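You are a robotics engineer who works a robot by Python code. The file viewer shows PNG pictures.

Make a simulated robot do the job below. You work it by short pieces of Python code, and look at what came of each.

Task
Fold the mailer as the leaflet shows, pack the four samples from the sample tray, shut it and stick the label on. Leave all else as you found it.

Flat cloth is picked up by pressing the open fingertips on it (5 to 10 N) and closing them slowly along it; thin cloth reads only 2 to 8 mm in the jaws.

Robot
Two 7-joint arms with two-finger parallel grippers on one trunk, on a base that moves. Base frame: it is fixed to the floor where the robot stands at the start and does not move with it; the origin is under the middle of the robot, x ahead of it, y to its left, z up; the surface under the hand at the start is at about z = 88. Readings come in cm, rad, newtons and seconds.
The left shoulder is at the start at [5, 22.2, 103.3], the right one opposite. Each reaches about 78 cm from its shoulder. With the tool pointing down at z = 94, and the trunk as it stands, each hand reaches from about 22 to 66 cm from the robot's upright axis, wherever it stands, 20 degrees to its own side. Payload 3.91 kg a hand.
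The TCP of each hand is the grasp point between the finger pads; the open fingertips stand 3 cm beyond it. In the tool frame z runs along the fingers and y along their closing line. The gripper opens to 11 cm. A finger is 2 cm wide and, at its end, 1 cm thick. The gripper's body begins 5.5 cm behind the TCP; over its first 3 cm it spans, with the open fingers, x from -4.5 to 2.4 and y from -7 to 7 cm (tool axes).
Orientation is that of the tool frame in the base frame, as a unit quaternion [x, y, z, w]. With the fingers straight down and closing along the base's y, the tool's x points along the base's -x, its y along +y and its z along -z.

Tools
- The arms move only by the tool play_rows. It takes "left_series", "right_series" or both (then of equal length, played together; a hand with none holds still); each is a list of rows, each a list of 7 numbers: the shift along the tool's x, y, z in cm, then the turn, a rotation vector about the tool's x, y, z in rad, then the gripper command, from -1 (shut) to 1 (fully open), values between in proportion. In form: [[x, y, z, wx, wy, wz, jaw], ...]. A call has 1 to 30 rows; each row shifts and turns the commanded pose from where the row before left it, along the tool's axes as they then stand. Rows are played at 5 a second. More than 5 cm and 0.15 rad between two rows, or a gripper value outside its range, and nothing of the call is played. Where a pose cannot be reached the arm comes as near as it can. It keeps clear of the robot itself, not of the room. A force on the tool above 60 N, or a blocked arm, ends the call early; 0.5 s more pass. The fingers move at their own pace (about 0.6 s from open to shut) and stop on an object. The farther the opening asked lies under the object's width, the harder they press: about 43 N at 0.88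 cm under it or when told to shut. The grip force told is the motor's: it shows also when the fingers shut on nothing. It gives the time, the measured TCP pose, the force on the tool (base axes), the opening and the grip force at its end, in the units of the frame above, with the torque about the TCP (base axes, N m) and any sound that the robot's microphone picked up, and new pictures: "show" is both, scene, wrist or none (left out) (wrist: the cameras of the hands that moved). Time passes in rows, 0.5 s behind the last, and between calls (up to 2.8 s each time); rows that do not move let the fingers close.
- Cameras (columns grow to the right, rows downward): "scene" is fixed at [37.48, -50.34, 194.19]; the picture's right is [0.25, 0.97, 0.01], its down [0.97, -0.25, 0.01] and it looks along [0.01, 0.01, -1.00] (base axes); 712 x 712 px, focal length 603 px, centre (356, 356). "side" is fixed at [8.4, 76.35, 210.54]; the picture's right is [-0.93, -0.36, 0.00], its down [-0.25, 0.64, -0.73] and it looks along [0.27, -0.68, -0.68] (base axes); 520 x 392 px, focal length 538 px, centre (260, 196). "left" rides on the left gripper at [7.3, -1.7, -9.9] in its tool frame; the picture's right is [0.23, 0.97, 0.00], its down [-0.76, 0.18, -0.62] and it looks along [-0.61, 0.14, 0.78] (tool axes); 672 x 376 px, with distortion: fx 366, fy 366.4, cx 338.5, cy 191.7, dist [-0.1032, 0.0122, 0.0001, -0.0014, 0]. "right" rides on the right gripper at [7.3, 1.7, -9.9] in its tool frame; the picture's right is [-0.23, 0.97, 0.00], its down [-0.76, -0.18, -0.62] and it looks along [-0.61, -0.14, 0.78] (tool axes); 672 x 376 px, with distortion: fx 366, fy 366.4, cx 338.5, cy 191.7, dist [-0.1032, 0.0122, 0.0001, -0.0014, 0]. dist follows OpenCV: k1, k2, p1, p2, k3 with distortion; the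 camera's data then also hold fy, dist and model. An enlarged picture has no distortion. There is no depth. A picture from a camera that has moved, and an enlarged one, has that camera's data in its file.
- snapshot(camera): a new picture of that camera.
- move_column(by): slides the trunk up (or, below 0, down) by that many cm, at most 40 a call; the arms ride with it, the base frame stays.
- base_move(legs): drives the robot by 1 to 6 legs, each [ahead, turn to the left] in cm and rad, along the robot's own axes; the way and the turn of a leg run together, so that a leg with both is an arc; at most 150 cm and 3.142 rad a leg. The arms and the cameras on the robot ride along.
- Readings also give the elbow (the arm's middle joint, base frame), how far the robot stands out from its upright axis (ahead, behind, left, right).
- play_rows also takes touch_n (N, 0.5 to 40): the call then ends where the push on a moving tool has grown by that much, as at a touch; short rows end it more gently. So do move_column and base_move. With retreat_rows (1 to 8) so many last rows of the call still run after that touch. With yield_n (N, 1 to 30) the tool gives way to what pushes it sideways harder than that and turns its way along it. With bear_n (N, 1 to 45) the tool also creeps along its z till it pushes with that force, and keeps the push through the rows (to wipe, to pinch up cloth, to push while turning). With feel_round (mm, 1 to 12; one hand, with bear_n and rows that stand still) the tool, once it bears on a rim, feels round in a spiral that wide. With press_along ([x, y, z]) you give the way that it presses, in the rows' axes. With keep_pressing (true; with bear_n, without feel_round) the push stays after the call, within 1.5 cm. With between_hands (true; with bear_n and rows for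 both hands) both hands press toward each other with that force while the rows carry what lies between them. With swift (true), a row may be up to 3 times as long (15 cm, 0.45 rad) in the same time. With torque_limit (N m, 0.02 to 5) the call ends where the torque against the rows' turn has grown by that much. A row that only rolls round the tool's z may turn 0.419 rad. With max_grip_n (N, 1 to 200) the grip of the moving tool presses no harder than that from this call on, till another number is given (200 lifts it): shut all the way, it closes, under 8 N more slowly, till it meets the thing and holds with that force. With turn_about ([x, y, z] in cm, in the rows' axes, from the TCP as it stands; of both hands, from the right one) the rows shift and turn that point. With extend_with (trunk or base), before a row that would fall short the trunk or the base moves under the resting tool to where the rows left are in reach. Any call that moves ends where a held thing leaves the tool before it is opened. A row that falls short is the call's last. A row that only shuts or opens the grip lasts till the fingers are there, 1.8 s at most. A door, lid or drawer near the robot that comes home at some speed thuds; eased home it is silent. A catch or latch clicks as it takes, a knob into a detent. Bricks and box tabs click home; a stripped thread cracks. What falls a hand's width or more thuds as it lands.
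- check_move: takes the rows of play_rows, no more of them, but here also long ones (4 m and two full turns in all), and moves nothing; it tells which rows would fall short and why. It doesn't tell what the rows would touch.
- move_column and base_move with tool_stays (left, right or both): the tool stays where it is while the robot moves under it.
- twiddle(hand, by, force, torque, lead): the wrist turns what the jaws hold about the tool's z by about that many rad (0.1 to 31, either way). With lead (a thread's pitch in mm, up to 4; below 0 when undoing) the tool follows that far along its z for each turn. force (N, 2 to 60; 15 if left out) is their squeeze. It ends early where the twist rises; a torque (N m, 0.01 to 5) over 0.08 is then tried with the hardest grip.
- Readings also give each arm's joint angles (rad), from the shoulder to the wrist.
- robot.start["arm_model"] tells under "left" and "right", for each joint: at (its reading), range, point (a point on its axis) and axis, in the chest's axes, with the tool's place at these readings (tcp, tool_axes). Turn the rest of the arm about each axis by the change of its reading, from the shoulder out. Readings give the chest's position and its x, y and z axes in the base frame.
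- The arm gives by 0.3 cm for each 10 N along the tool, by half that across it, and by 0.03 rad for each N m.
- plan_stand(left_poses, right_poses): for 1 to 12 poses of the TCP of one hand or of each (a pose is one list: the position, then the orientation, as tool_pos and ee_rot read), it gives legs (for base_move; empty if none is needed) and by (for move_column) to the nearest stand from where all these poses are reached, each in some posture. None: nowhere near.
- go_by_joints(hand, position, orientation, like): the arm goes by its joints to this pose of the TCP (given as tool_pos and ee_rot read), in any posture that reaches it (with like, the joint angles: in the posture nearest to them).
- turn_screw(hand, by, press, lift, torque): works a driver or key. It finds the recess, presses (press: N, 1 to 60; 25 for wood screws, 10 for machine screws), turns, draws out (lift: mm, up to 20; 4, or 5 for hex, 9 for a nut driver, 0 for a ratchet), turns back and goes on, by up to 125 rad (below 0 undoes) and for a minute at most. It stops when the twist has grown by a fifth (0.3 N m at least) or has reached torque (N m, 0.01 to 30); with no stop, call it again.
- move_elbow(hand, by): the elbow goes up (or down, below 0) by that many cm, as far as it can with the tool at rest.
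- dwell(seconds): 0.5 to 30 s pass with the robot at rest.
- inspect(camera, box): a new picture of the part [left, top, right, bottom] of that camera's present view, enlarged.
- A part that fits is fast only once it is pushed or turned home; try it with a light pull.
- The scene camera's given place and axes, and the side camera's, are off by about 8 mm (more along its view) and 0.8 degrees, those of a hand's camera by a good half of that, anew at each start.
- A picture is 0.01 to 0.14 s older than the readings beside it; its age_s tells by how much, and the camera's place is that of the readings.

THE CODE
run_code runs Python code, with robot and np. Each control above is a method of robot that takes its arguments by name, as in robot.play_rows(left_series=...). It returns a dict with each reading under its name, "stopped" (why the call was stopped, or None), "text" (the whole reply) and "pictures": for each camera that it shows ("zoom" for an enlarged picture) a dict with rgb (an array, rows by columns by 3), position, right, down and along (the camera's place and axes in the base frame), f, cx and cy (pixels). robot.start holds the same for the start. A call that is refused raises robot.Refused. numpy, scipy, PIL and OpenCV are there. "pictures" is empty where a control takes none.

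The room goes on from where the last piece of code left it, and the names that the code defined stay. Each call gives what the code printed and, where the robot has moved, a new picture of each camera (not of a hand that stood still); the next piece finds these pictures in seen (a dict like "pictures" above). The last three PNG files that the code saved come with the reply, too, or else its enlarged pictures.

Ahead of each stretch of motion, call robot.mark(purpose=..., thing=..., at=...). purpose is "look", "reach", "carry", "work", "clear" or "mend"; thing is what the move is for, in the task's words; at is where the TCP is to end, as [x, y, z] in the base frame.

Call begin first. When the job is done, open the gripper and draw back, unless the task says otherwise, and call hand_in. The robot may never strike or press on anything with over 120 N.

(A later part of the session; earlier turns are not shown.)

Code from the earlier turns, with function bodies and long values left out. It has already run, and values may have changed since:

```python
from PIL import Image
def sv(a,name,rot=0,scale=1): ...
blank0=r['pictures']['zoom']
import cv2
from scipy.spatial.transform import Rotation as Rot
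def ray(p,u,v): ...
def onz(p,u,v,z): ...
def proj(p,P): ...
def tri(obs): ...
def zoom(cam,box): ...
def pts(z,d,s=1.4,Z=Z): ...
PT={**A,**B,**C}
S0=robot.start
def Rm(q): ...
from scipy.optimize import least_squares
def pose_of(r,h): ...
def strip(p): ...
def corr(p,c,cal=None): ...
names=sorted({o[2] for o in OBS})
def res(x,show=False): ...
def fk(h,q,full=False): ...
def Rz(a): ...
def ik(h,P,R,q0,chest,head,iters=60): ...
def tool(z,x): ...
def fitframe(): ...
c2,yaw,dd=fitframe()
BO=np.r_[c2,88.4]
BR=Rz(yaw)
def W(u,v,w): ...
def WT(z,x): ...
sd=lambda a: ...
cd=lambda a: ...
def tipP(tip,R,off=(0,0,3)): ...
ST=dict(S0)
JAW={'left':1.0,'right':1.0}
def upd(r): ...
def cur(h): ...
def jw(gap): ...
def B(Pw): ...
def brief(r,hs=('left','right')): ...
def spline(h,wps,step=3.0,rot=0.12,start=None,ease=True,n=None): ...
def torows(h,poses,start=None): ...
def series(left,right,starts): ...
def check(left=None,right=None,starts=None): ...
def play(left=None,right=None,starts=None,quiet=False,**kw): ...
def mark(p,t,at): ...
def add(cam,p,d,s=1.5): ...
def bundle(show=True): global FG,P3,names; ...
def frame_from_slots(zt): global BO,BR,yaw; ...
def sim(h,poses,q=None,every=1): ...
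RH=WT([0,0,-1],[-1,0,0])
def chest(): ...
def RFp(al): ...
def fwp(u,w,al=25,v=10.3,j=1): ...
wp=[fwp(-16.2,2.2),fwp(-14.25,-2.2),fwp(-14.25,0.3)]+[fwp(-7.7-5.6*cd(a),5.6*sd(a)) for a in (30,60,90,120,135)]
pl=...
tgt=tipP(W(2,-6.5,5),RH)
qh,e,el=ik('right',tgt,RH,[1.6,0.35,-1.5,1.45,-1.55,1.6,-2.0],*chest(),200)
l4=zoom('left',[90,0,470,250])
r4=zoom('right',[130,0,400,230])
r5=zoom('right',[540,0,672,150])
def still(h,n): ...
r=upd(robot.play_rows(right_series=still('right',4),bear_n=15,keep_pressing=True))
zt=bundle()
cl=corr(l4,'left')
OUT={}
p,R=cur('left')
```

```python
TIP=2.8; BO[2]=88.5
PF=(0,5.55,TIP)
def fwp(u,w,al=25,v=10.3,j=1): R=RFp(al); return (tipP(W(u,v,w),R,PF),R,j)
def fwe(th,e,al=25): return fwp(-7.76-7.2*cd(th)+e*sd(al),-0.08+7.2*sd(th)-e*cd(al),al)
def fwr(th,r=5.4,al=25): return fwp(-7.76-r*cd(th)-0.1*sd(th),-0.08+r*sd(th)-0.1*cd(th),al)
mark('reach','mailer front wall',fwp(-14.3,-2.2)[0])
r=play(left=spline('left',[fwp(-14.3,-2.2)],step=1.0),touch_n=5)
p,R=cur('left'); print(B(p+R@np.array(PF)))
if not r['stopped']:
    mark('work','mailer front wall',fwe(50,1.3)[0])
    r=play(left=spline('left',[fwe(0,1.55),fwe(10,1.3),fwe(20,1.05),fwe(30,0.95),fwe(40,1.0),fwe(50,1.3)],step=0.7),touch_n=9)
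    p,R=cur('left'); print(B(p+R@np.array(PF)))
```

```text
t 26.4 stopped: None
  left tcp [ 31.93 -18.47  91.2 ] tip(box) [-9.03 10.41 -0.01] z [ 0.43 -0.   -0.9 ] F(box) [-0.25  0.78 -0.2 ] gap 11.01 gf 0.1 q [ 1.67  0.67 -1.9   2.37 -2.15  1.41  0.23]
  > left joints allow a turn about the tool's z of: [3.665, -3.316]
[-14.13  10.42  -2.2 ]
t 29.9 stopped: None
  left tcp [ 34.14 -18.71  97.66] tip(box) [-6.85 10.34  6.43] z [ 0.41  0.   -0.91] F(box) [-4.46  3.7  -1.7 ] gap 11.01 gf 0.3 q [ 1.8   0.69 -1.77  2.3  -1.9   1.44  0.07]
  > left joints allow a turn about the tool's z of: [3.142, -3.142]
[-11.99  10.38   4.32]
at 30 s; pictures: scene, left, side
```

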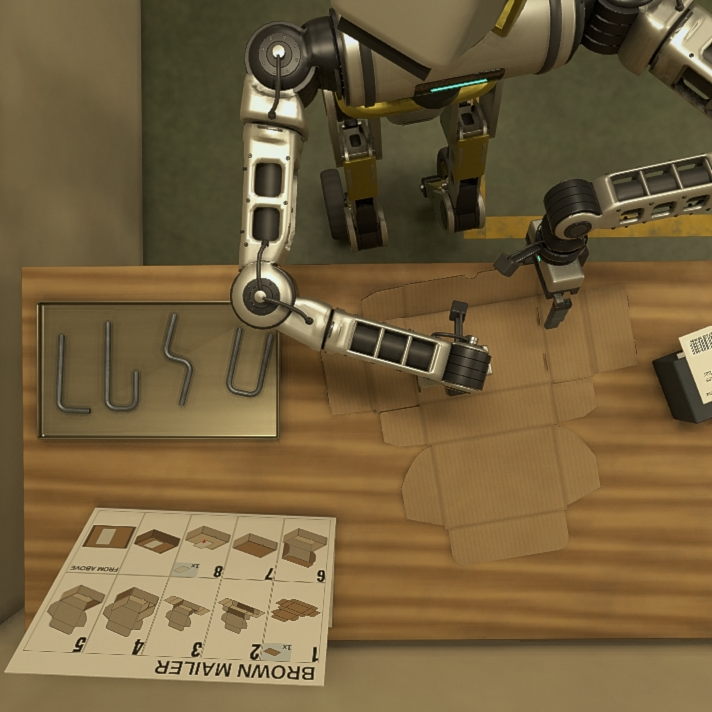

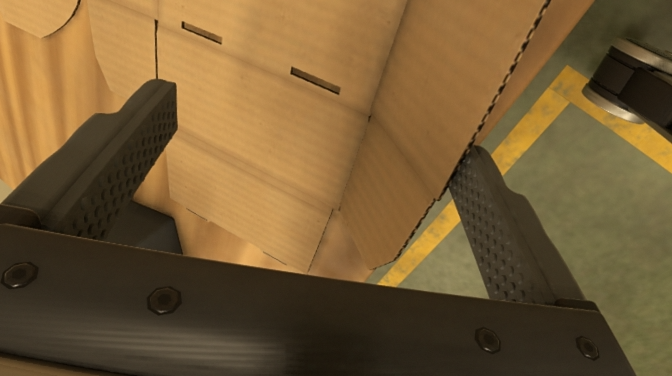

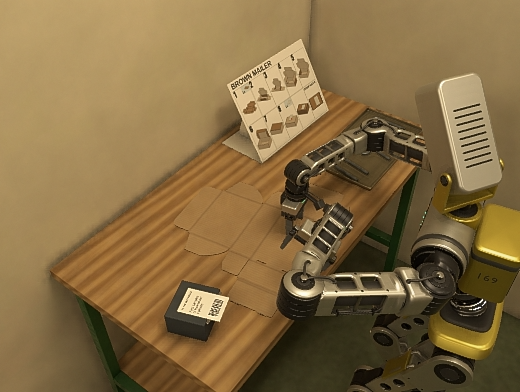

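```python
HU,HV,HW=7.74,11.88,7.25
ANG=dict(f=0,b=0,lid=0,tuck=0,feL=0,feR=0,beL=0,beR=0,sL=0,sR=0,pL=0,pR=0,iL=0,iR=0,dL=0,dR=0)
def hinge(T,pt,ax,a):
    R=Rot.from_rotvec(np.array(ax,float)*np.radians(a)).as_matrix(); M=np.eye(4); M[:3,:3]=R; pt=np.array(pt,float); M[:3,3]=pt-R@pt; return T@M
def frames(a):
    I=np.eye(4); F={'base':I}; h=-0.08
    F['f']=hinge(I,(-HU,0,h),(0,1,0),a['f']); F['b']=hinge(I,(HU,0,h),(0,-1,0),a['b'])
    F['lid']=hinge(F['b'],(15.03,0,h),(0,-1,0),a['lid']); F['tuck']=hinge(F['lid'],(29.97,0,h),(0,-1,0),a['tuck'])
    for s,n in((1,'L'),(-1,'R')):
        F['fe'+n]=hinge(F['f'],(0,s*11.6,h),(s,0,0),a['fe'+n]); F['be'+n]=hinge(F['b'],(0,s*11.6,h),(s,0,0),a['be'+n])
        F['s'+n]=hinge(I,(0,s*HV,h),(s,0,0),a['s'+n]); F['p'+n]=hinge(F['s'+n],(0,s*19.22,h),(s,0,0),a['p'+n]); F['i'+n]=hinge(F['p'+n],(0,s*19.85,h),(s,0,0),a['i'+n])
        F['d'+n]=hinge(F['lid'],(0,s*10.78,h),(s,0,0),a['d'+n])
    return F
POLY={'base':[[(-HU,-HV),(-HU,HV),(HU,HV),(HU,-HV)]]+[[(su*2.46,s*10.97),(su*2.46,s*11.43),(su*5.64,s*11.43),(su*5.64,s*10.97)] for s in(1,-1) for su in(1,-1)],
 'f':[[(-HU,-11.6),(-HU,11.6),(-14.96,11.6),(-14.96,-11.6)]],'b':[[(HU,-11.6),(HU,11.6),(15.03,11.6),(15.03,-11.6)]],
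 'lid':[[(15.03,-10.78),(15.03,10.78),(29.97,10.78),(29.97,-10.78)]],'tuck':[[(29.97,-10.25),(29.97,10.25),(34.6,10.25),(36,9.7),(36.6,8.3),(36.6,-8.3),(36,-9.7),(34.6,-10.25)]]}
for s,n in((1,'L'),(-1,'R')):
    ear=[(7.98,11.6),(7.98,18.37),(8.36,18.76),(13.15,18.76),(14.43,16.3),(14.82,11.6)]
    POLY['fe'+n]=[[(-u,s*v) for u,v in ear]]; POLY['be'+n]=[[(u,s*v) for u,v in ear]]
    POLY['s'+n]=[[(-7.79,s*HV),(-7.79,s*19.22),(7.79,s*19.22),(7.79,s*HV)]]
    POLY['p'+n]=[[(-7.38,s*19.22),(-7.38,s*19.85),(7.38,s*19.85),(7.38,s*19.22)]]
    POLY['i'+n]=[[(u,s*v) for u,v in[(-7.38,19.85),(-7.08,26.93),(-5.5,26.93),(-5.3,27.25),(-2.8,27.25),(-2.6,26.93),(2.6,26.93),(2.8,27.25),(5.3,27.25),(5.5,26.93),(7.08,26.93),(7.38,19.85)]]]
    POLY['d'+n]=[[(u,s*v) for u,v in[(15.2,10.78),(15.45,11.8),(16.2,13.2),(17.6,14.7),(19.4,16.0),(21.52,17.08),(27.02,17.08),(29.25,10.78)]]]
def PP(panel,u,v,w=0,a=None,pose=None):
    T=frames(a or ANG)[panel]; o,R=pose or (BO,BR); return o+R@(T@np.array([u,v,w,1.]))[:3]
def over(p,cam,name,scale=1.5,a=None,only=None,extra=None,pose=None):
    im=cv2.resize(np.ascontiguousarray(p['rgb']).astype(np.uint8),None,fx=scale,fy=scale,interpolation=cv2.INTER_CUBIC)
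    c=corr(p,cam); F=frames(a or ANG); o,R=pose or (BO,BR)
    for k,pls in POLY.items():
        if only is not None and k not in only: continue
        for pl in pls:
            Q=np.array([o+R@(F[k]@np.array([u,v,0,1.]))[:3] for u,v in pl+[pl[0]]])
            for A_,B_ in zip(Q[:-1],Q[1:]):
                n=max(2,int(np.linalg.norm(A_-B_)/0.35)); S=np.linspace(A_,B_,n)
                rel=S-c['position']; z=rel@c['along']; ok=(z>1)&(np.linalg.norm(rel,axis=1)<2.0*z)
                for q in proj(c,S[ok])*scale if ok.any() else []: cv2.circle(im,(int(round(q[0])),int(round(q[1]))),1,(0,255,255),-1)
    for X in extra or []:
        q=proj(c,X)[0]*scale; cv2.circle(im,(int(q[0]),int(q[1])),4,(255,0,0),1)
    Image.fromarray(im).save(name)
def fit(obs,free=(),pose=True,apply=True,scale=1.5):
    """obs: (cam,pic,panel,u,v,px,py[,scale]); fits x,y,yaw of the box and the named crease angles"""
    global BO,BR,yaw
    def unpack(x):
        a=dict(ANG); a.update(zip(free,x[3:])); return a,(BO+np.r_[x[:2],0],Rz(yaw+np.radians(x[2])))
    def res(x):
        a,ps=unpack(x); r=[]
        for o in obs:
            cam,p,pan,u,v,px,py=o[:7]; s=o[7] if len(o)>7 else scale
            c=corr(p,cam); X=PP(pan,u,v,0,a,ps)
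            r+=list((proj(c,X)[0]-np.array([px,py])/s)/p['f']*np.linalg.norm(X-c['position']))
        return np.r_[r,x[:3]*(0.001 if pose else 100),(x[3:]-[ANG[k] for k in free])*1e-4]
    s=least_squares(res,np.r_[0,0,0,[ANG[k] for k in free]]); a,ps=unpack(s.x)
    print('shift',s.x[:3],{k:round(float(a[k]),1) for k in free},'res',s.fun[:2*len(obs)])
    if apply: ANG.update(a); BO,BR=ps; yaw=yaw+np.radians(s.x[2])
a=zoom('left',[150,0,560,280]); sv(a['rgb'],'a.png',0,1.5)
b=zoom('left',[400,110,530,220]); sv(b['rgb'],'b.png',0,1.5)
c=zoom('scene',[300,230,660,590]); ANG['f']=42; over(c,'scene','c.png',1.4)
```

```text
at 30 s; pictures: a.png, b.png, c.png
```

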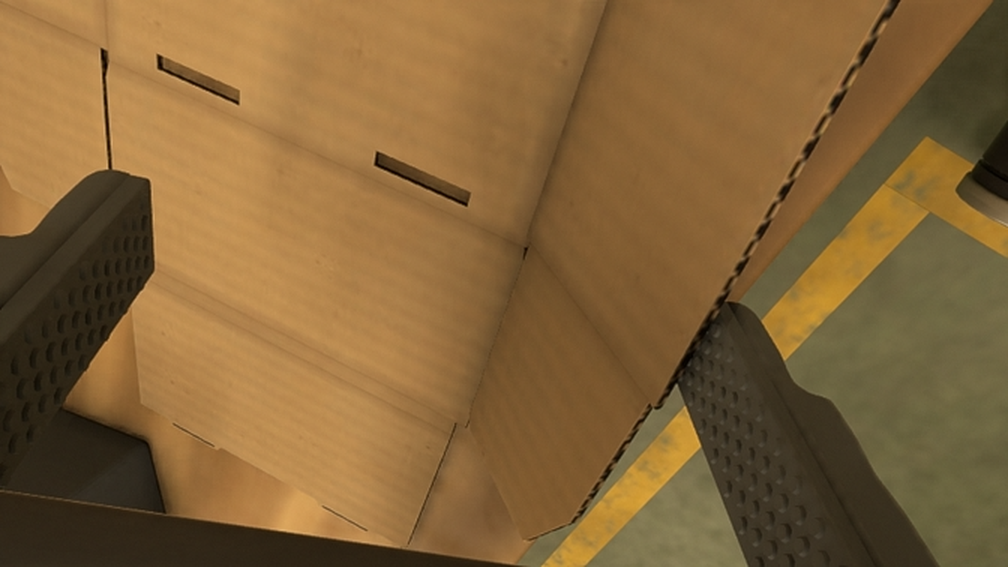

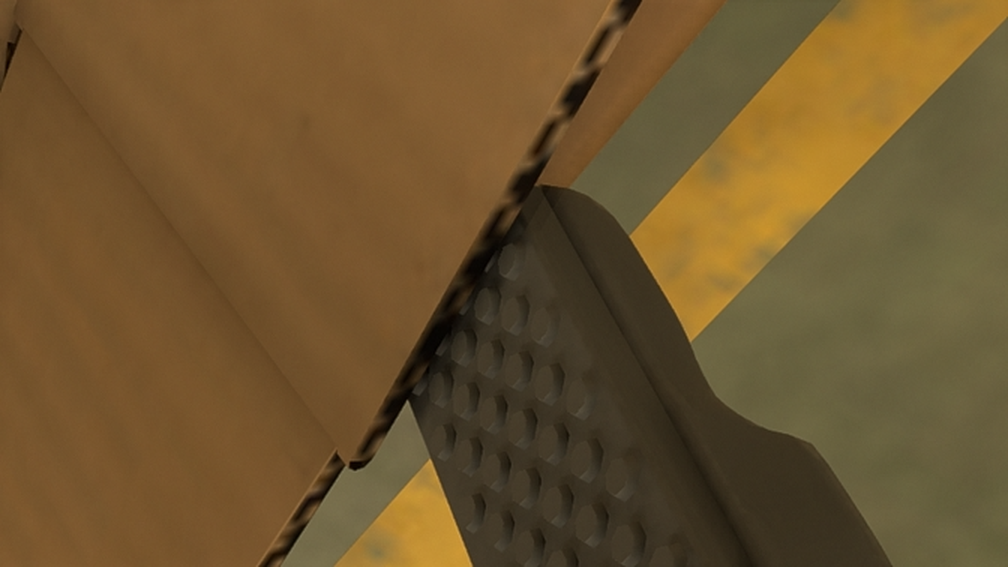

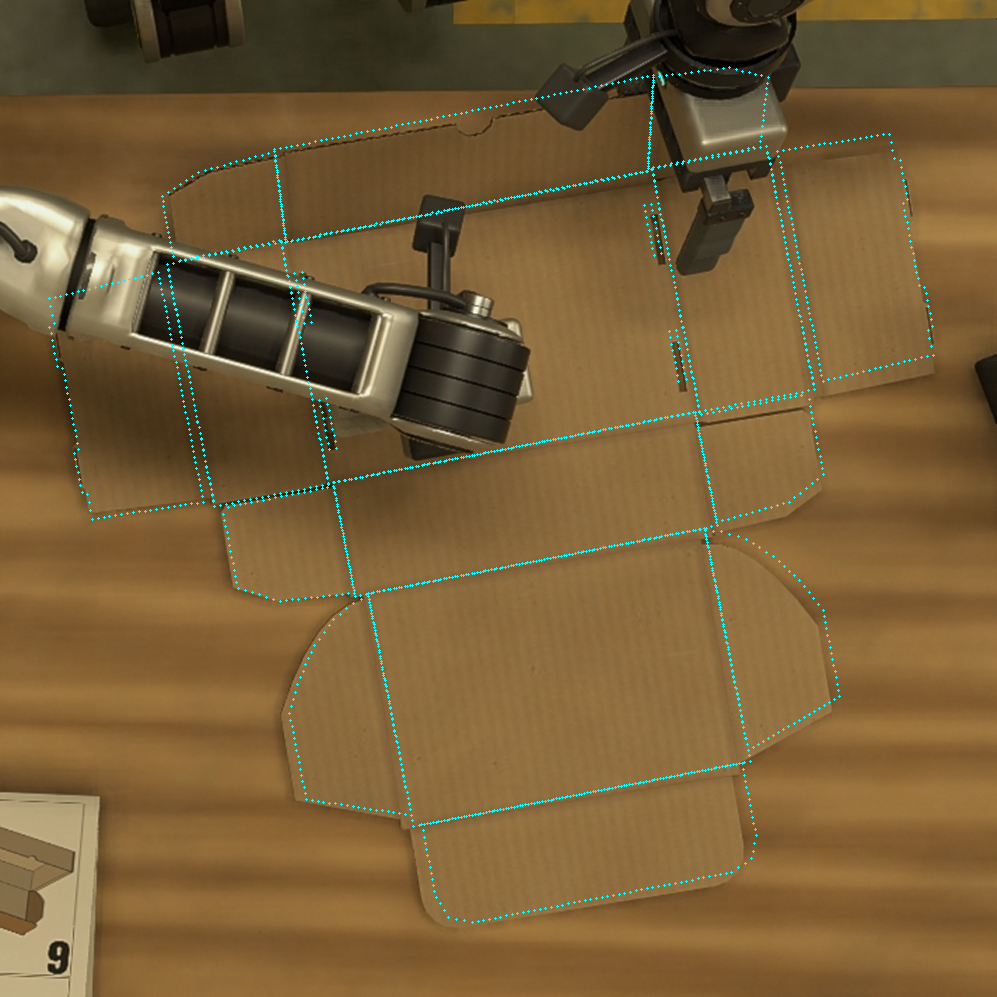

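```python
fit([('left',a,'base',5.64,10.97,157,54),('left',a,'base',2.46,11.43,239,104),('left',a,'base',-2.46,10.97,376,151),('left',a,'base',-5.64,11.43,468,206),('left',a,'f',-14.96,11.6,654,406),('left',a,'iL',7.08,26.93,139,402),
 ('scene',c,'iL',7.08,26.93,935,373,1.4),('scene',c,'dL',27.02,17.08,832,713,1.4),('scene',c,'dR',27.02,-17.08,297,800,1.4),('scene',c,'iR',7.08,-26.93,92,516,1.4),('scene',c,'iR',-7.08,-26.93,52,297,1.4),('left',a,'feL',-13.15,18.76,527,538)],free=['f','feL'])
r=upd(robot.dwell(seconds=1.0)); brief(r); print(r['right_ft_torque'],r['left_ft_torque'])
p,R=cur('left'); print(B(p+R@np.array(PF)), B(PP('f',-14.96,10.3,-0.16)))
```

```text
shift [ 0.48  0.11 -1.47] {'f': 45.6, 'feL': -0.3} res [-0.06 -0.03 -0.05 -0.01 -0.04 -0.09 -0.09 -0.08 -0.   -0.06  0.14  0.01  0.03 -0.01  0.11 -0.09  0.04  0.08 -0.07 -0.05  0.09 -0.19 -0.01 -0.05]
t 30.9 stopped: None
  left tcp [ 34.16 -18.73  97.68] tip(box) [-7.56  9.99  6.45] z [ 0.41  0.01 -0.91] F(box) [-3.85  3.55 -0.9 ] gap 11.01 gf 0.1 q [ 1.8   0.69 -1.77  2.3  -1.9   1.44  0.08]
  right tcp [ 42.68 -36.09  91.26] tip(box) [ 1.32 -6.53 -0.24] z [ 0.  0. -1.] F(box) [ 1.67  0.36 13.2 ] gap 7.01 gf 0.0 q [ 1.47  0.35 -1.56  1.46 -1.66  1.53 -2.03]
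[-0.2, 0.03, -0.27] [0.15, 0.14, -0.14]
[-12.69   9.9    4.34] [-12.85  10.3    5.03]
at 31 s; pictures: scene, side
```

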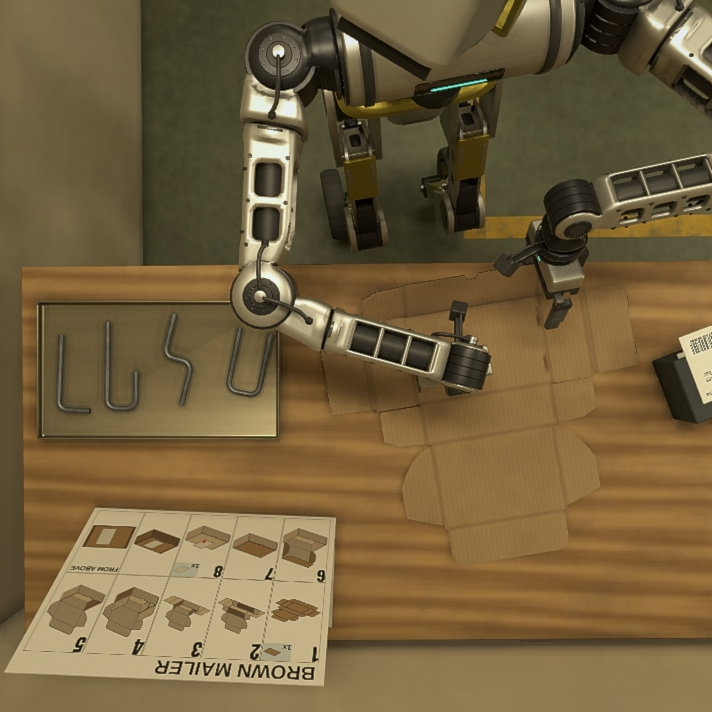

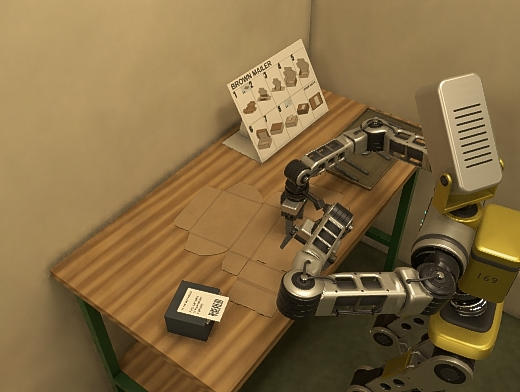

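```python
mark('work','mailer front wall',fwr(120,6.1)[0])
r=upd(robot.play_rows(right_series=still('right',4),bear_n=28,keep_pressing=True))
v0=9.9
def fwp(u,w,al=25,v=9.9,j=1): R=RFp(al); return (tipP(W(u,v,w),R,PF),R,j)
r=play(left=spline('left',[fwe(55,0.9),fwr(65,6.2),fwr(78,6.1),fwr(90,6.1),fwr(105,6.1),fwr(120,6.1)],step=0.9),touch_n=14)
r=upd(robot.dwell(seconds=0.6)); brief(r)
a=zoom('left',[100,0,560,290]); ANG['f']=120; over(a,'left','a.png',only=['base','f','feL','sL'])
```

```text
t 35.8 stopped: None
  left tcp [ 41.81 -19.74  98.67] tip(box) [0.18 9.65 7.45] z [ 0.42 -0.   -0.91] F(box) [-4.01 -1.18  1.6 ] gap 11.01 gf 0.1 q [ 1.77  0.64 -1.74  2.   -1.87  1.36 -0.17]
  > left joints allow a turn about the tool's z of: [2.793, -3.316]
t 36.4 stopped: None
  left tcp [ 41.82 -19.74  98.67] tip(box) [0.19 9.66 7.45] z [ 0.42 -0.   -0.91] F(box) [-4.2 -1.3  2.1] gap 11.01 gf 0.0 q [ 1.77  0.64 -1.74  2.01 -1.87  1.36 -0.17]
  right tcp [ 42.68 -36.09  91.25] tip(box) [ 1.34 -6.53 -0.25] z [ 0.01  0.   -1.  ] F(box) [-0.8  -1.08 29.3 ] gap 7.01 gf 0.0 q [ 1.47  0.34 -1.56  1.45 -1.66  1.53 -2.03]
at 36 s; pictures: scene, left, side, a.png
```

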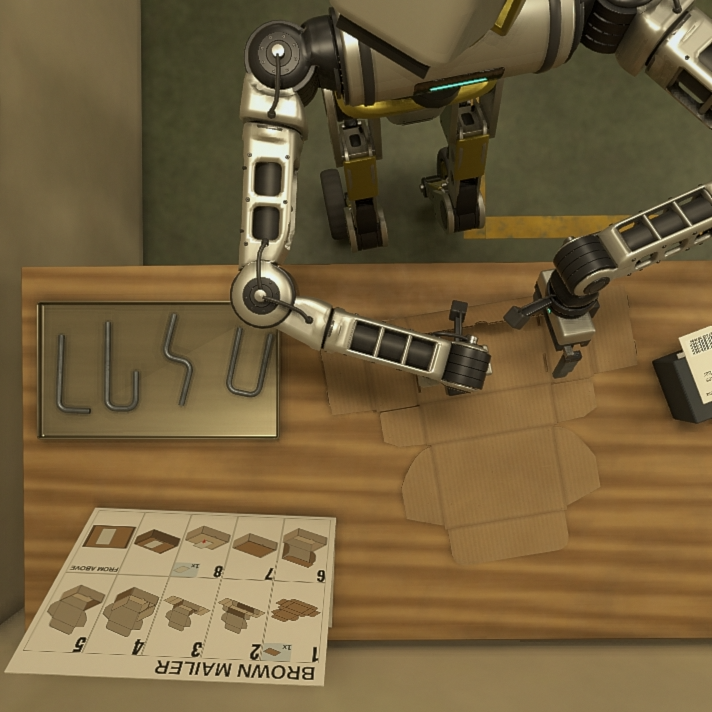

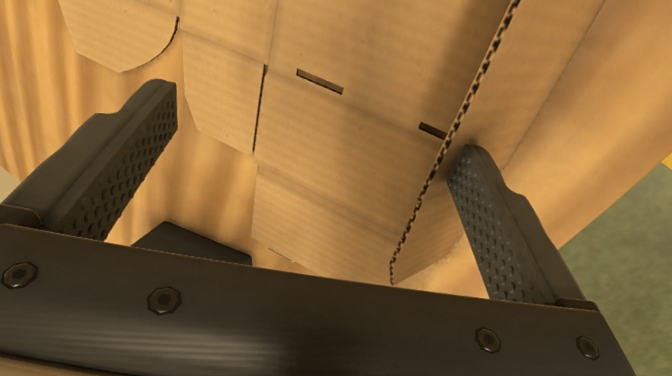

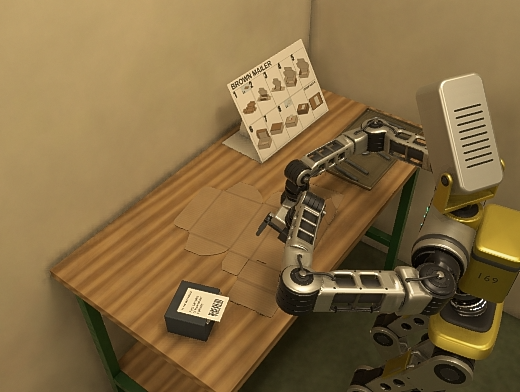

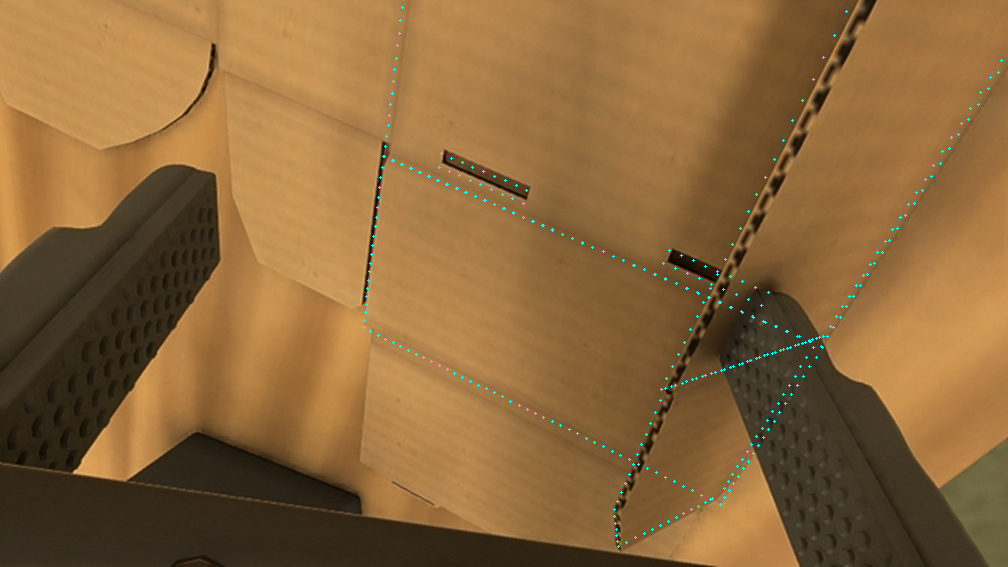

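```python
r=play(left=spline('left',[fwr(105,6.1),fwr(86,6.1)],step=1.0),quiet=True)
r=upd(robot.dwell(seconds=1.0)); brief(r,['left'])
a=zoom('left',[100,0,560,290]); ANG['f']=86; over(a,'left','a.png',only=['base','f','feL','sL'])
```

```text
t 39.4 stopped: None
  left tcp [ 38.78 -19.03  99.24] tip(box) [-2.89 10.08  8.03] z [ 0.43 -0.   -0.9 ] F(box) [-1.38 -0.23  0.7 ] gap 11.01 gf 0.0 q [ 1.81  0.68 -1.75  2.13 -1.86  1.4  -0.1 ]
at 39 s; pictures: scene, left, side, a.png
```

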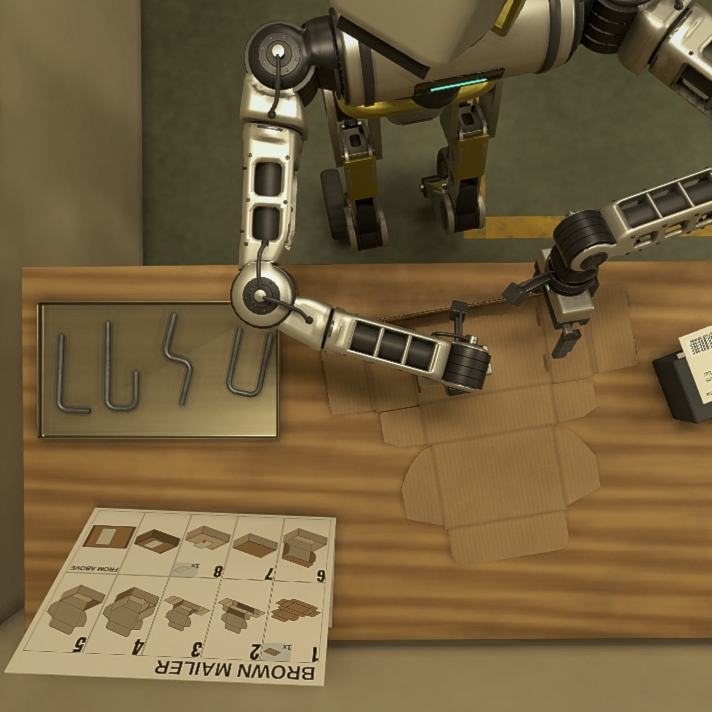

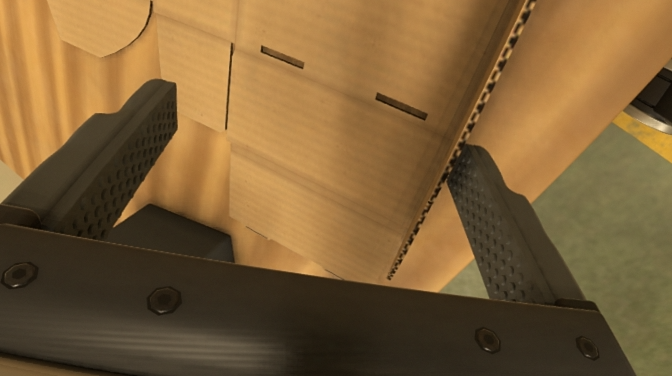

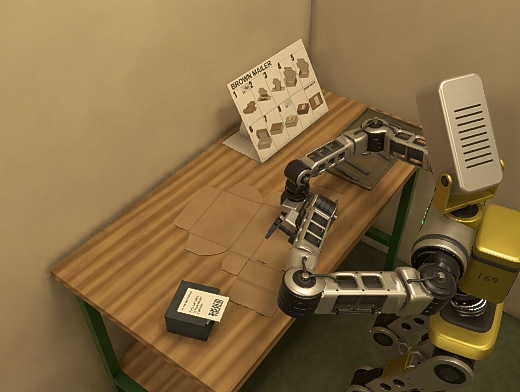

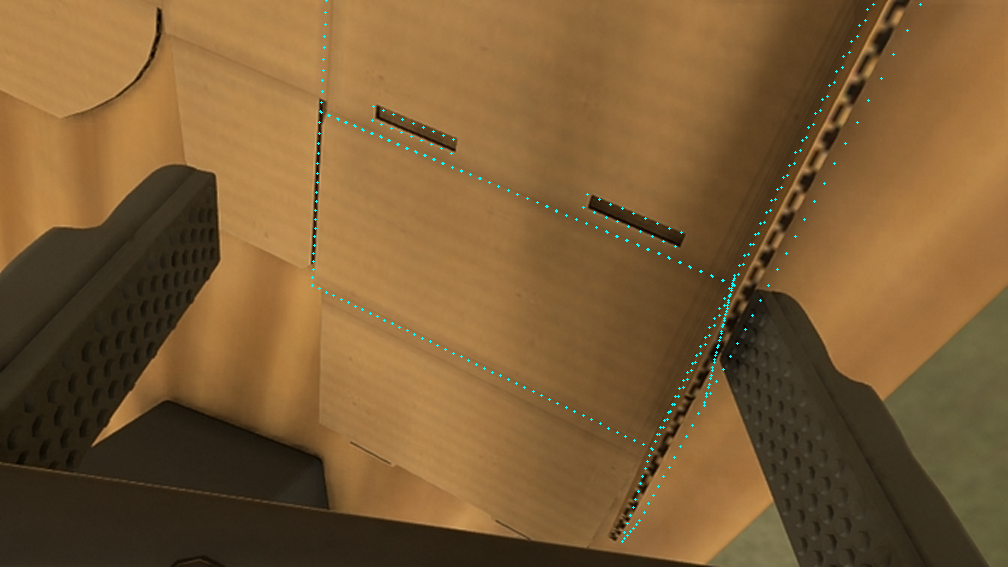

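```python
mark('work','mailer front wall',fwr(136,6.1)[0])
r=play(left=spline('left',[fwr(105,6.1),fwr(120,6.1),fwr(137,6.1)],step=1.1),touch_n=14)
a0=zoom('left',[100,0,560,290])
r=play(left=spline('left',[fwr(120,6.1),fwr(100,6.1),fwr(78,6.1,20)],step=1.2),quiet=True)
brief(r,['left'])
ANG['f']=136; over(a0,'left','b.png',only=['base','f','feL','sL'])
a=zoom('left',[100,0,560,290]); ANG['f']=90; over(a,'left','a.png',only=['base','f','feL','sL'])
```

```text
t 41.9 stopped: None
  left tcp [ 43.18 -19.8   97.72] tip(box) [1.55 9.72 6.5 ] z [ 0.42 -0.   -0.91] F(box) [-5.8   0.76  2.9 ] gap 11.01 gf 0.0 q [ 1.76  0.62 -1.76  1.95 -1.89  1.33 -0.21]
  > left joints allow a turn about the tool's z of: [2.793, -3.316]
t 43.7 stopped: None
  left tcp [ 38.39 -19.2   98.72] tip(box) [-3.5   9.89  7.41] z [ 0.35  0.   -0.94] F(box) [ 0.74  0.67 -0.9 ] gap 11.01 gf 0.0 q [ 1.78  0.67 -1.73  2.09 -1.78  1.42 -0.13]
  > left joints allow a turn about the tool's z of: [2.793, -3.142]
at 44 s; pictures: scene, left, side, b.png, a.png
```

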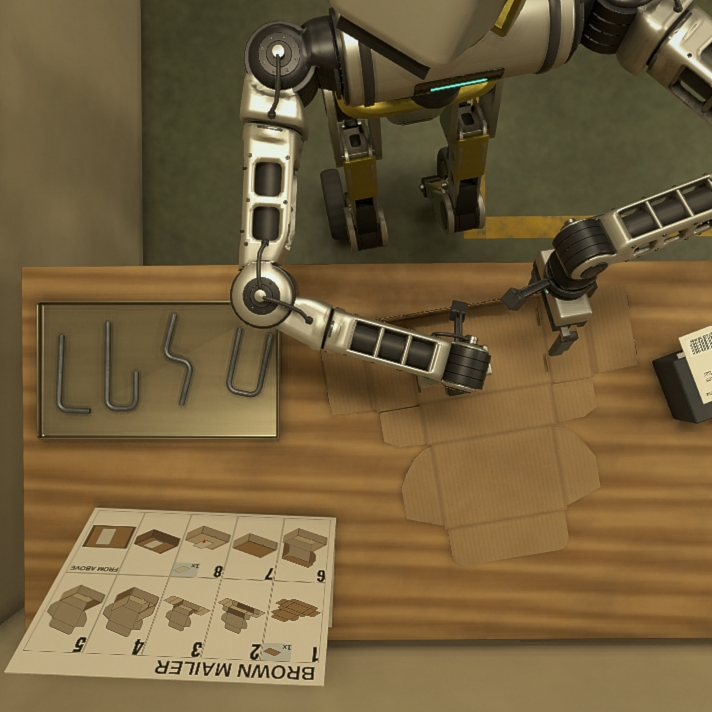

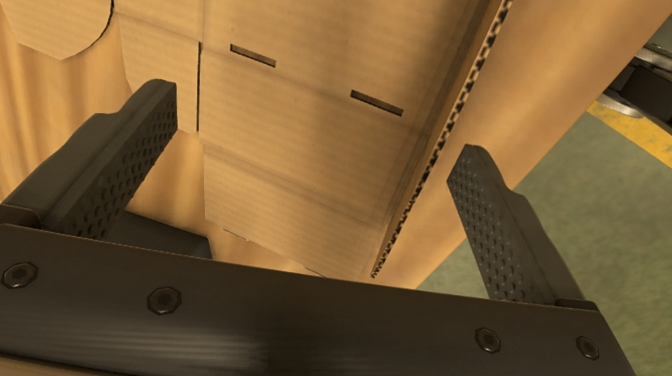

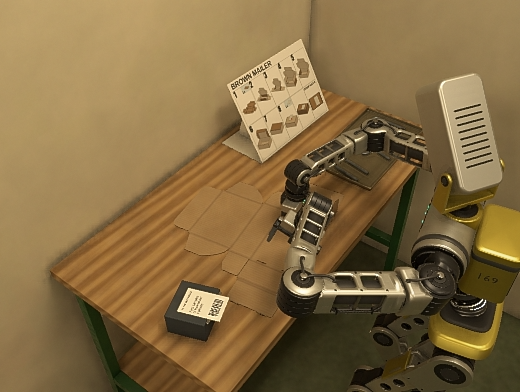

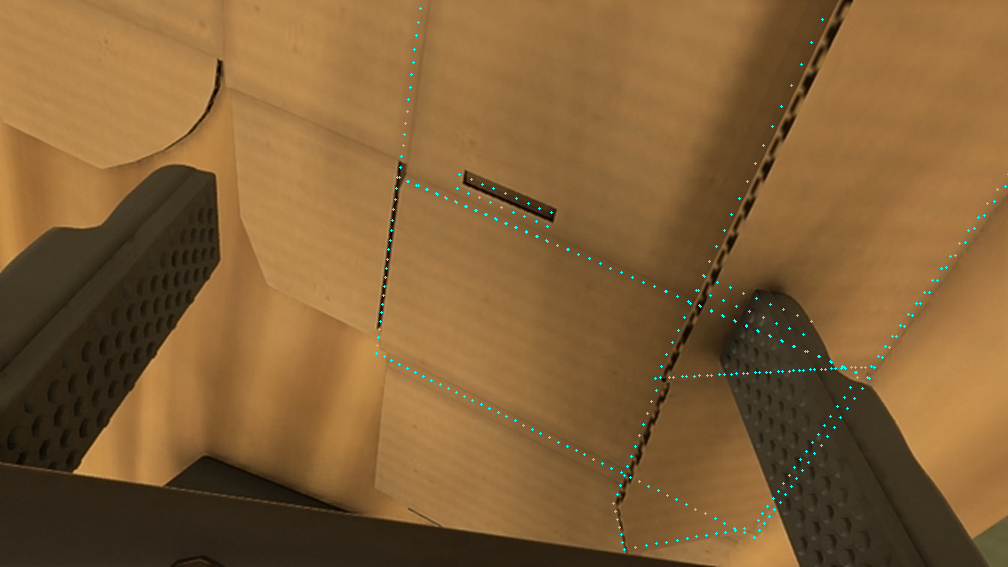

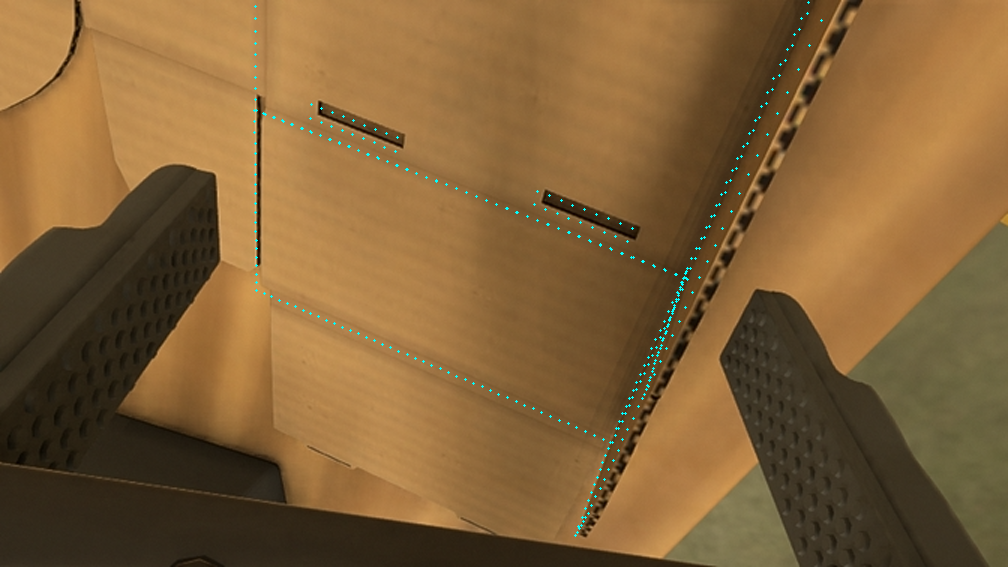

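```python
ANG['f']=88
fit([('left',a,'base',5.64,10.97,319,100),('left',a,'base',2.46,11.43,403,147),('left',a,'base',-2.46,10.97,545,190),('left',a,'base',-5.64,11.43,636,239),('left',a,'iL',7.08,26.93,273,427),('left',a,'f',-14.96,11.6,652,396)],free=['f'])
def T4(p,R): M=np.eye(4);M[:3,:3]=R;M[:3,3]=p;return M
def boxT(du=0,dv=0,dw=0,roll=0,piv=11.9):
    return T4(BO,BR)@T4([du,dv,dw],np.eye(3))@hinge(np.eye(4),(0,piv,-0.16),(1,0,0),roll)
GL=T4([-HU-4.4,6,-0.08],tool([1,0,0],[0,-1,0]))   # left tool in the flat frame of the front wall
GRt=T4([19.5,-14.6,-0.08],tool([0,1,0],[1,0,0]))  # right tool in the flat frame of the dust flap
def both(Tb,**k):
    a=dict(ANG);a.update(k);F=frames(a)
    L=Tb@F['f']@GL; R=Tb@F['dR']@GRt
    return (L[:3,3],L[:3,:3],-1),(R[:3,3],R[:3,:3],-1)
for du in (-7,-10):
    print('du',du)
    seq=[both(boxT(du,0,0,-14),f=90,b=3),both(boxT(du,0,0.5,-11),f=90,b=20,dR=3),both(boxT(du+1,0,1.5,-4),f=90,b=50,dR=8),both(boxT(du+3,0,2,0),f=88,b=90,dR=10),both(boxT(du+4,0,2,0),f=80,b=137,lid=-33,dR=10)]
    print([B(s[1][0]) for s in seq]); print([B(s[0][0]) for s in seq])
    sim('left',[s[0] for s in seq]); sim('right',[s[1] for s in seq],q=np.array([1.3,0.5,-1.5,1.0,-2.5,1.2,1.0]))
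    sim('right',[s[1] for s in seq],q=np.array([1.0,0.3,-0.5,1.0,-1.0,1.2,1.0]))
```

```text
shift [-0.36 -0.15 -0.43] {'f': 90.6} res [-0.04 -0.02  0.    0.02  0.04 -0.04  0.02  0.02 -0.01  0.03 -0.01  0.01]
du -7
[array([ 12.48, -13.64,   6.93]), array([ 11.72, -13.29,   9.61]), array([  8.89, -13.84,  12.59]), array([  3.08, -14.54,  13.68]), array([ -2.32, -14.54,  11.07])]
[array([-14.74,   7.26,   5.61]), array([-14.74,   6.96,   5.86]), array([-13.74,   6.33,   6.22]), array([-11.89,   6.  ,   6.32]), array([-11.5 ,   6.  ,   6.25])]
0 0.0 [ 1.62  0.77 -1.68  2.26 -1.57  1.25 -0.11] elbow [-19.81  40.18  26.35]
1 0.0 [ 1.64  0.72 -1.68  2.24 -1.56  1.3  -0.08] elbow [-18.88  39.06  26.92]
2 0.0 [ 1.68  0.6  -1.7   2.17 -1.53  1.4  -0.04] elbow [-16.92  36.2   28.09]
3 0.0 [ 1.7   0.54 -1.72  2.09 -1.55  1.45 -0.05] elbow [-15.97  34.46  28.74]
4 0.0 [ 1.72  0.54 -1.75  2.17 -1.69  1.42  0.05] elbow [-16.08  34.52  29.26]
0 0.0 [ 1.07  0.46 -0.86  0.76 -0.88  1.4  -0.04] elbow [-16.13 -35.33  13.53]
1 0.0 [ 1.04  0.51 -0.81  0.93 -0.91  1.34 -0.22] elbow [-17.   -36.94  13.36]
2 0.0 [ 0.88  0.64 -0.68  1.26 -0.91  1.18 -0.6 ] elbow [-20.55 -40.33  11.13]
3 0.0 [ 0.56  0.71 -0.43  1.61 -0.89  1.03 -1.24] elbow [-26.71 -42.5    6.93]
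4 0.0 [ 0.31  0.73 -0.31  1.79 -0.88  0.99 -1.55] elbow [-31.96 -43.34   4.63]
0 0.0 [ 0.99  0.37 -0.54  0.76 -1.18  1.5   0.02] elbow [-16.35 -33.39  11.57]
1 0.0 [ 0.95  0.41 -0.5   0.93 -1.19  1.46 -0.15] elbow [-17.17 -34.53  10.97]
2 0.0 [ 0.78  0.49 -0.38  1.26 -1.18  1.33 -0.51] elbow [-20.61 -36.95   7.98]
3 0.0 [ 0.48  0.51 -0.18  1.61 -1.15  1.22 -1.11] elbow [-26.74 -37.91   3.29]
4 0.0 [ 0.25  0.5  -0.08  1.79 -1.13  1.2  -1.4 ] elbow [-32.3  -38.02   0.65]
du -10
[array([  9.48, -13.64,   6.93]), array([  8.72, -13.29,   9.61]), array([  5.89, -13.84,  12.59]), array([  0.08, -14.54,  13.68]), array([ -5.32, -14.54,  11.07])]
[array([-17.74,   7.26,   5.61]), array([-17.74,   6.96,   5.86]), array([-16.74,   6.33,   6.22]), array([-14.89,   6.  ,   6.32]), array([-14.5 ,   6.  ,   6.25])]
0 0.0 [ 1.61  0.79 -1.68  2.37 -1.6   1.25 -0.01] elbow [-20.13  40.53  26.31]
1 0.0 [ 1.64  0.73 -1.68  2.35 -1.59  1.3   0.02] elbow [-19.1   39.33  26.89]
2 0.0 [ 1.68  0.61 -1.69  2.27 -1.55  1.4   0.06] elbow [-17.03  36.37  28.08]
3 0.0 [ 1.7   0.54 -1.71  2.2  -1.56  1.45  0.06] elbow [-16.08  34.65  28.77]
4 0.0 [ 1.73  0.54 -1.74  2.28 -1.7   1.44  0.16] elbow [-16.07  34.48  29.33]
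0 0.0 [ 0.98  0.58 -0.87  1.02 -0.85  1.3   0.03] elbow [-18.62 -38.63  12.22]
1 0.0 [ 0.96  0.62 -0.82  1.15 -0.88  1.25 -0.16] elbow [-19.3  -39.71  12.32]
2 0.0 [ 0.81  0.72 -0.67  1.44 -0.89  1.11 -0.56] elbow [-22.78 -42.42  10.66]
3 0.0 [ 0.47  0.78 -0.41  1.75 -0.87  0.97 -1.23] elbow [-29.09 -44.11   6.91]
4 0.0 [ 0.2   0.79 -0.27  1.91 -0.85  0.94 -1.55] elbow [-34.48 -44.66   4.95]
0 0.0 [ 0.86  0.45 -0.5   1.02 -1.17  1.44  0.13] elbow [-19.05 -35.71   9.04]
1 0.0 [ 0.83  0.48 -0.47  1.15 -1.19  1.41 -0.06] elbow [-19.6  -36.43   8.83]
2 0.0 [ 0.68  0.53 -0.34  1.44 -1.19  1.3  -0.44] elbow [-22.92 -38.23   6.5 ]
3 0.0 [ 0.38  0.53 -0.13  1.75 -1.16  1.2  -1.07] elbow [-29.2  -38.53   2.27]
4 0.0 [ 0.14  0.5  -0.03  1.91 -1.15  1.19 -1.37] elbow [-35.01 -38.24  -0.01]
at 44 s; pictures: none, as the robot has not moved
```

```python
c=zoom('scene',[300,230,660,590]); over(c,'scene','c.png',1.4)
Tp=boxT(-7,0,0,-14)
Lp,Rp=both(Tp,f=90,b=3)
Rpre=(Rp[0]-9*Rp[1][:,2],Rp[1],jw(5))
for q0 in ([1.5,0.7,-1.5,1.0,-0.4,1.2,0],[1.7,0.7,-1.8,1.0,-0.1,1.2,0]):
    qpre=sim('right',[Rpre],q=np.array(q0))
    seq=[both(boxT(-7,0,0,-14),f=90,b=3),both(boxT(-7,0,0.5,-11),f=90,b=20,dR=3),both(boxT(-6,0,1.5,-4),f=90,b=50,dR=8),both(boxT(-4,0,2,0),f=88,b=90,dR=10),both(boxT(-3,0,2,0),f=80,b=137,lid=-33,dR=10)]
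    sim('right',[s[1] for s in seq],q=qpre)
def fkw(h,q):
    p,R=fk(h,q); c_,hd=chest(); return Rz(hd)@p+c_,Rz(hd)@R
qpre=sim('right',[Rpre],q=np.array([1.5,0.7,-1.5,1.0,-0.4,1.2,0]))
qup=sim('right',[(tipP(W(1.5,-9,9),RH),RH,0)])
for t in np.linspace(0,1,7):
    p,R=fkw('right',qup+(qpre-qup)*t); print(B(p+2.8*R[:,2]),B(p+R@np.array([7.3,1.7,-9.9])),BR.T@R[:,2])
```

```text
0 0.0 [ 1.32  0.6  -1.47  0.58 -0.32  1.53 -0.24] elbow [-15.73 -38.71  19.42]
0 0.0 [ 1.28  0.54 -1.48  0.76 -0.32  1.28 -0.22] elbow [-15.18 -37.04  18.09]
1 0.0 [ 1.29  0.62 -1.43  0.93 -0.37  1.2  -0.43] elbow [-16.11 -39.12  18.88]
2 0.0 [ 1.2   0.8  -1.29  1.26 -0.39  1.   -0.86] elbow [-19.68 -43.55  18.03]
3 0.0 [ 0.89  0.96 -1.02  1.61 -0.35  0.83 -1.59] elbow [-25.46 -47.2   14.84]
4 0.0 [ 0.65  1.05 -0.9   1.79 -0.31  0.77 -1.96] elbow [-29.64 -48.8   13.28]
0 0.0 [ 1.41  0.6  -1.78  0.58 -0.06  1.51 -0.32] elbow [-15.34 -38.63  21.05]
0 0.0 [ 1.39  0.53 -1.77  0.76 -0.06  1.26 -0.31] elbow [-14.59 -36.92  20.3 ]
1 0.0 [ 1.43  0.62 -1.73  0.93 -0.1   1.17 -0.54] elbow [-15.52 -39.09  21.56]
2 0.0 [ 1.38  0.81 -1.59  1.26 -0.14  0.96 -1.01] elbow [-19.06 -43.84  21.26]
3 0.0 [ 1.11  1.01 -1.32  1.61 -0.11  0.8  -1.77] elbow [-24.66 -47.94  18.17]
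4 0.0 [ 0.88  1.11 -1.22  1.79 -0.06  0.75 -2.15] elbow [-28.41 -49.63  16.62]
0 0.0 [ 1.32  0.6  -1.47  0.58 -0.32  1.53 -0.24] elbow [-15.73 -38.71  19.42]
0 0.0 [ 1.62  0.42 -1.47  1.51 -1.53  1.7  -2.06] elbow [-12.83 -33.76  27.25]
[ 1.5 -9.   9.2] [-5.85 -7.52 21.9 ] [ 0.  0. -1.]
[ 1.23 -9.56  7.67] [-1.83 -7.06 21.88] [-0.21  0.16 -0.97]
[ 1.71 -9.99  7.02] [ 3.64 -8.25 21.54] [-0.34  0.35 -0.87]
[  3.19 -10.75   7.03] [  9.64 -11.63  20.26] [-0.39  0.56 -0.73]
[  5.69 -12.33   7.42] [ 14.99 -17.2   17.78] [-0.34  0.75 -0.57]
[  8.95 -15.2    7.95] [ 18.6  -24.39  14.26] [-0.2   0.89 -0.4 ]
[ 12.48 -19.66   8.43] [ 19.86 -32.3   10.22] [ 0.    0.97 -0.24]
at 44 s; pictures: c.png
```

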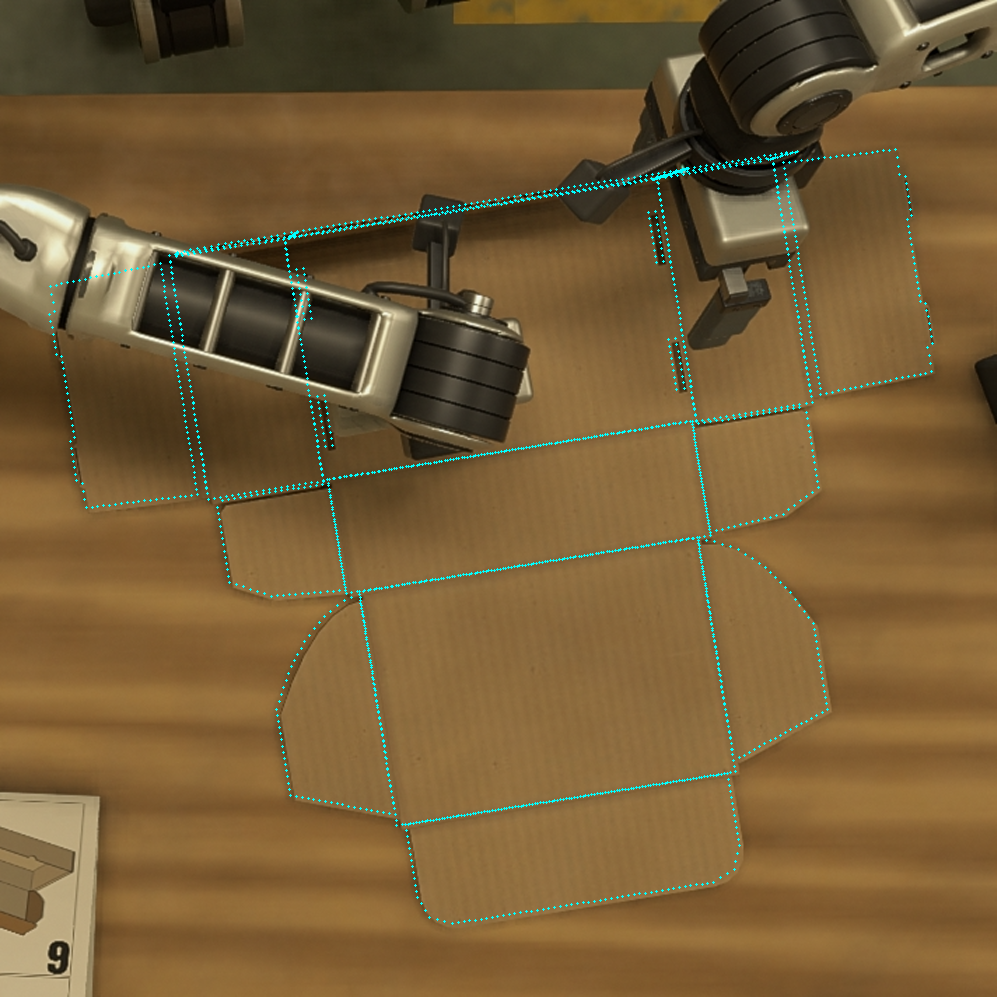

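```python
fit([('left',a,'base',5.64,10.97,319,100),('left',a,'base',-2.46,10.97,545,190),('left',a,'base',-5.64,11.43,636,239),('left',a,'f',-14.96,11.6,652,396),
 ('scene',c,'iL',7.08,26.93,935,373,1.4),('scene',c,'dL',27.02,17.08,832,713,1.4),('scene',c,'dR',27.02,-17.08,297,800,1.4),('scene',c,'iR',7.08,-26.93,90,511,1.4),('scene',c,'iR',-7.08,-26.93,53,291,1.4)],free=['f'])
print('leaflet',B(onz(corr(S0['pictures']['scene'],'scene'),336,517,88.4)),'tray',B(onz(corr(S0['pictures']['scene'],'scene'),280,439,90)),B(onz(corr(S0['pictures']['scene'],'scene'),280,301,90)))
Tp=boxT(-8,0,0,-14); Lp,Rp=both(Tp,f=90,b=3)
Rpre=(Rp[0]-8.5*Rp[1][:,2],Rp[1],jw(5))
qpre=sim('right',[Rpre],q=np.array([1.6,0.7,-1.7,1.0,-0.2,1.2,0]))
up=(tipP(W(1.5,-7.5,7),RH),RH,jw(7)); qup=sim('right',[up])
wr=[up]+[(*fkw('right',qup+(qpre-qup)*t),jw(7-2*t)) for t in (0.2,0.4,0.6,0.8)]+[Rpre]
wr=[wr[0]]+[(w[0]+[0,0,2.0*np.sin(np.pi*t)],w[1],w[2]) for w,t in zip(wr[1:-1],(0.2,0.4,0.6,0.8))]+[wr[-1]]
pr=spline('right',wr,step=3.0,rot=0.15)
Lg=both(boxT(),f=89.5)[0]; Lg=(Lg[0],Lg[1],jw(3.5))
pl=[(*cur('left'),1.0)]*8+spline('left',[Lg],step=1.0,rot=0.06)
print(len(pr),len(pl),np.linalg.norm(np.array(torows('right',pr))[:,3:6],axis=1).max())
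check(left=pl,right=pr)
```

```text
shift [0.21 0.1  0.34] {'f': 89.6} res [-0.18  0.1  -0.12  0.01 -0.14  0.05 -0.03  0.07 -0.08 -0.1  -0.04 -0.2  -0.11 -0.08 -0.06  0.1  -0.06  0.01]
leaflet [ 24.77 -29.21  -0.1 ] tray [  9.53 -36.38   1.5 ] [-13.93 -32.45   1.5 ]
0 0.0 [ 1.38  0.64 -1.67  0.67 -0.15  1.46 -0.29] elbow [-16.5  -39.73  20.61]
0 0.0 [ 1.59  0.37 -1.49  1.47 -1.56  1.66 -2.04] elbow [-12.75 -32.44  26.32]
31 19 0.1418576832309733
31 rows; every row is in reach
at 44 s; pictures: scene, side
```

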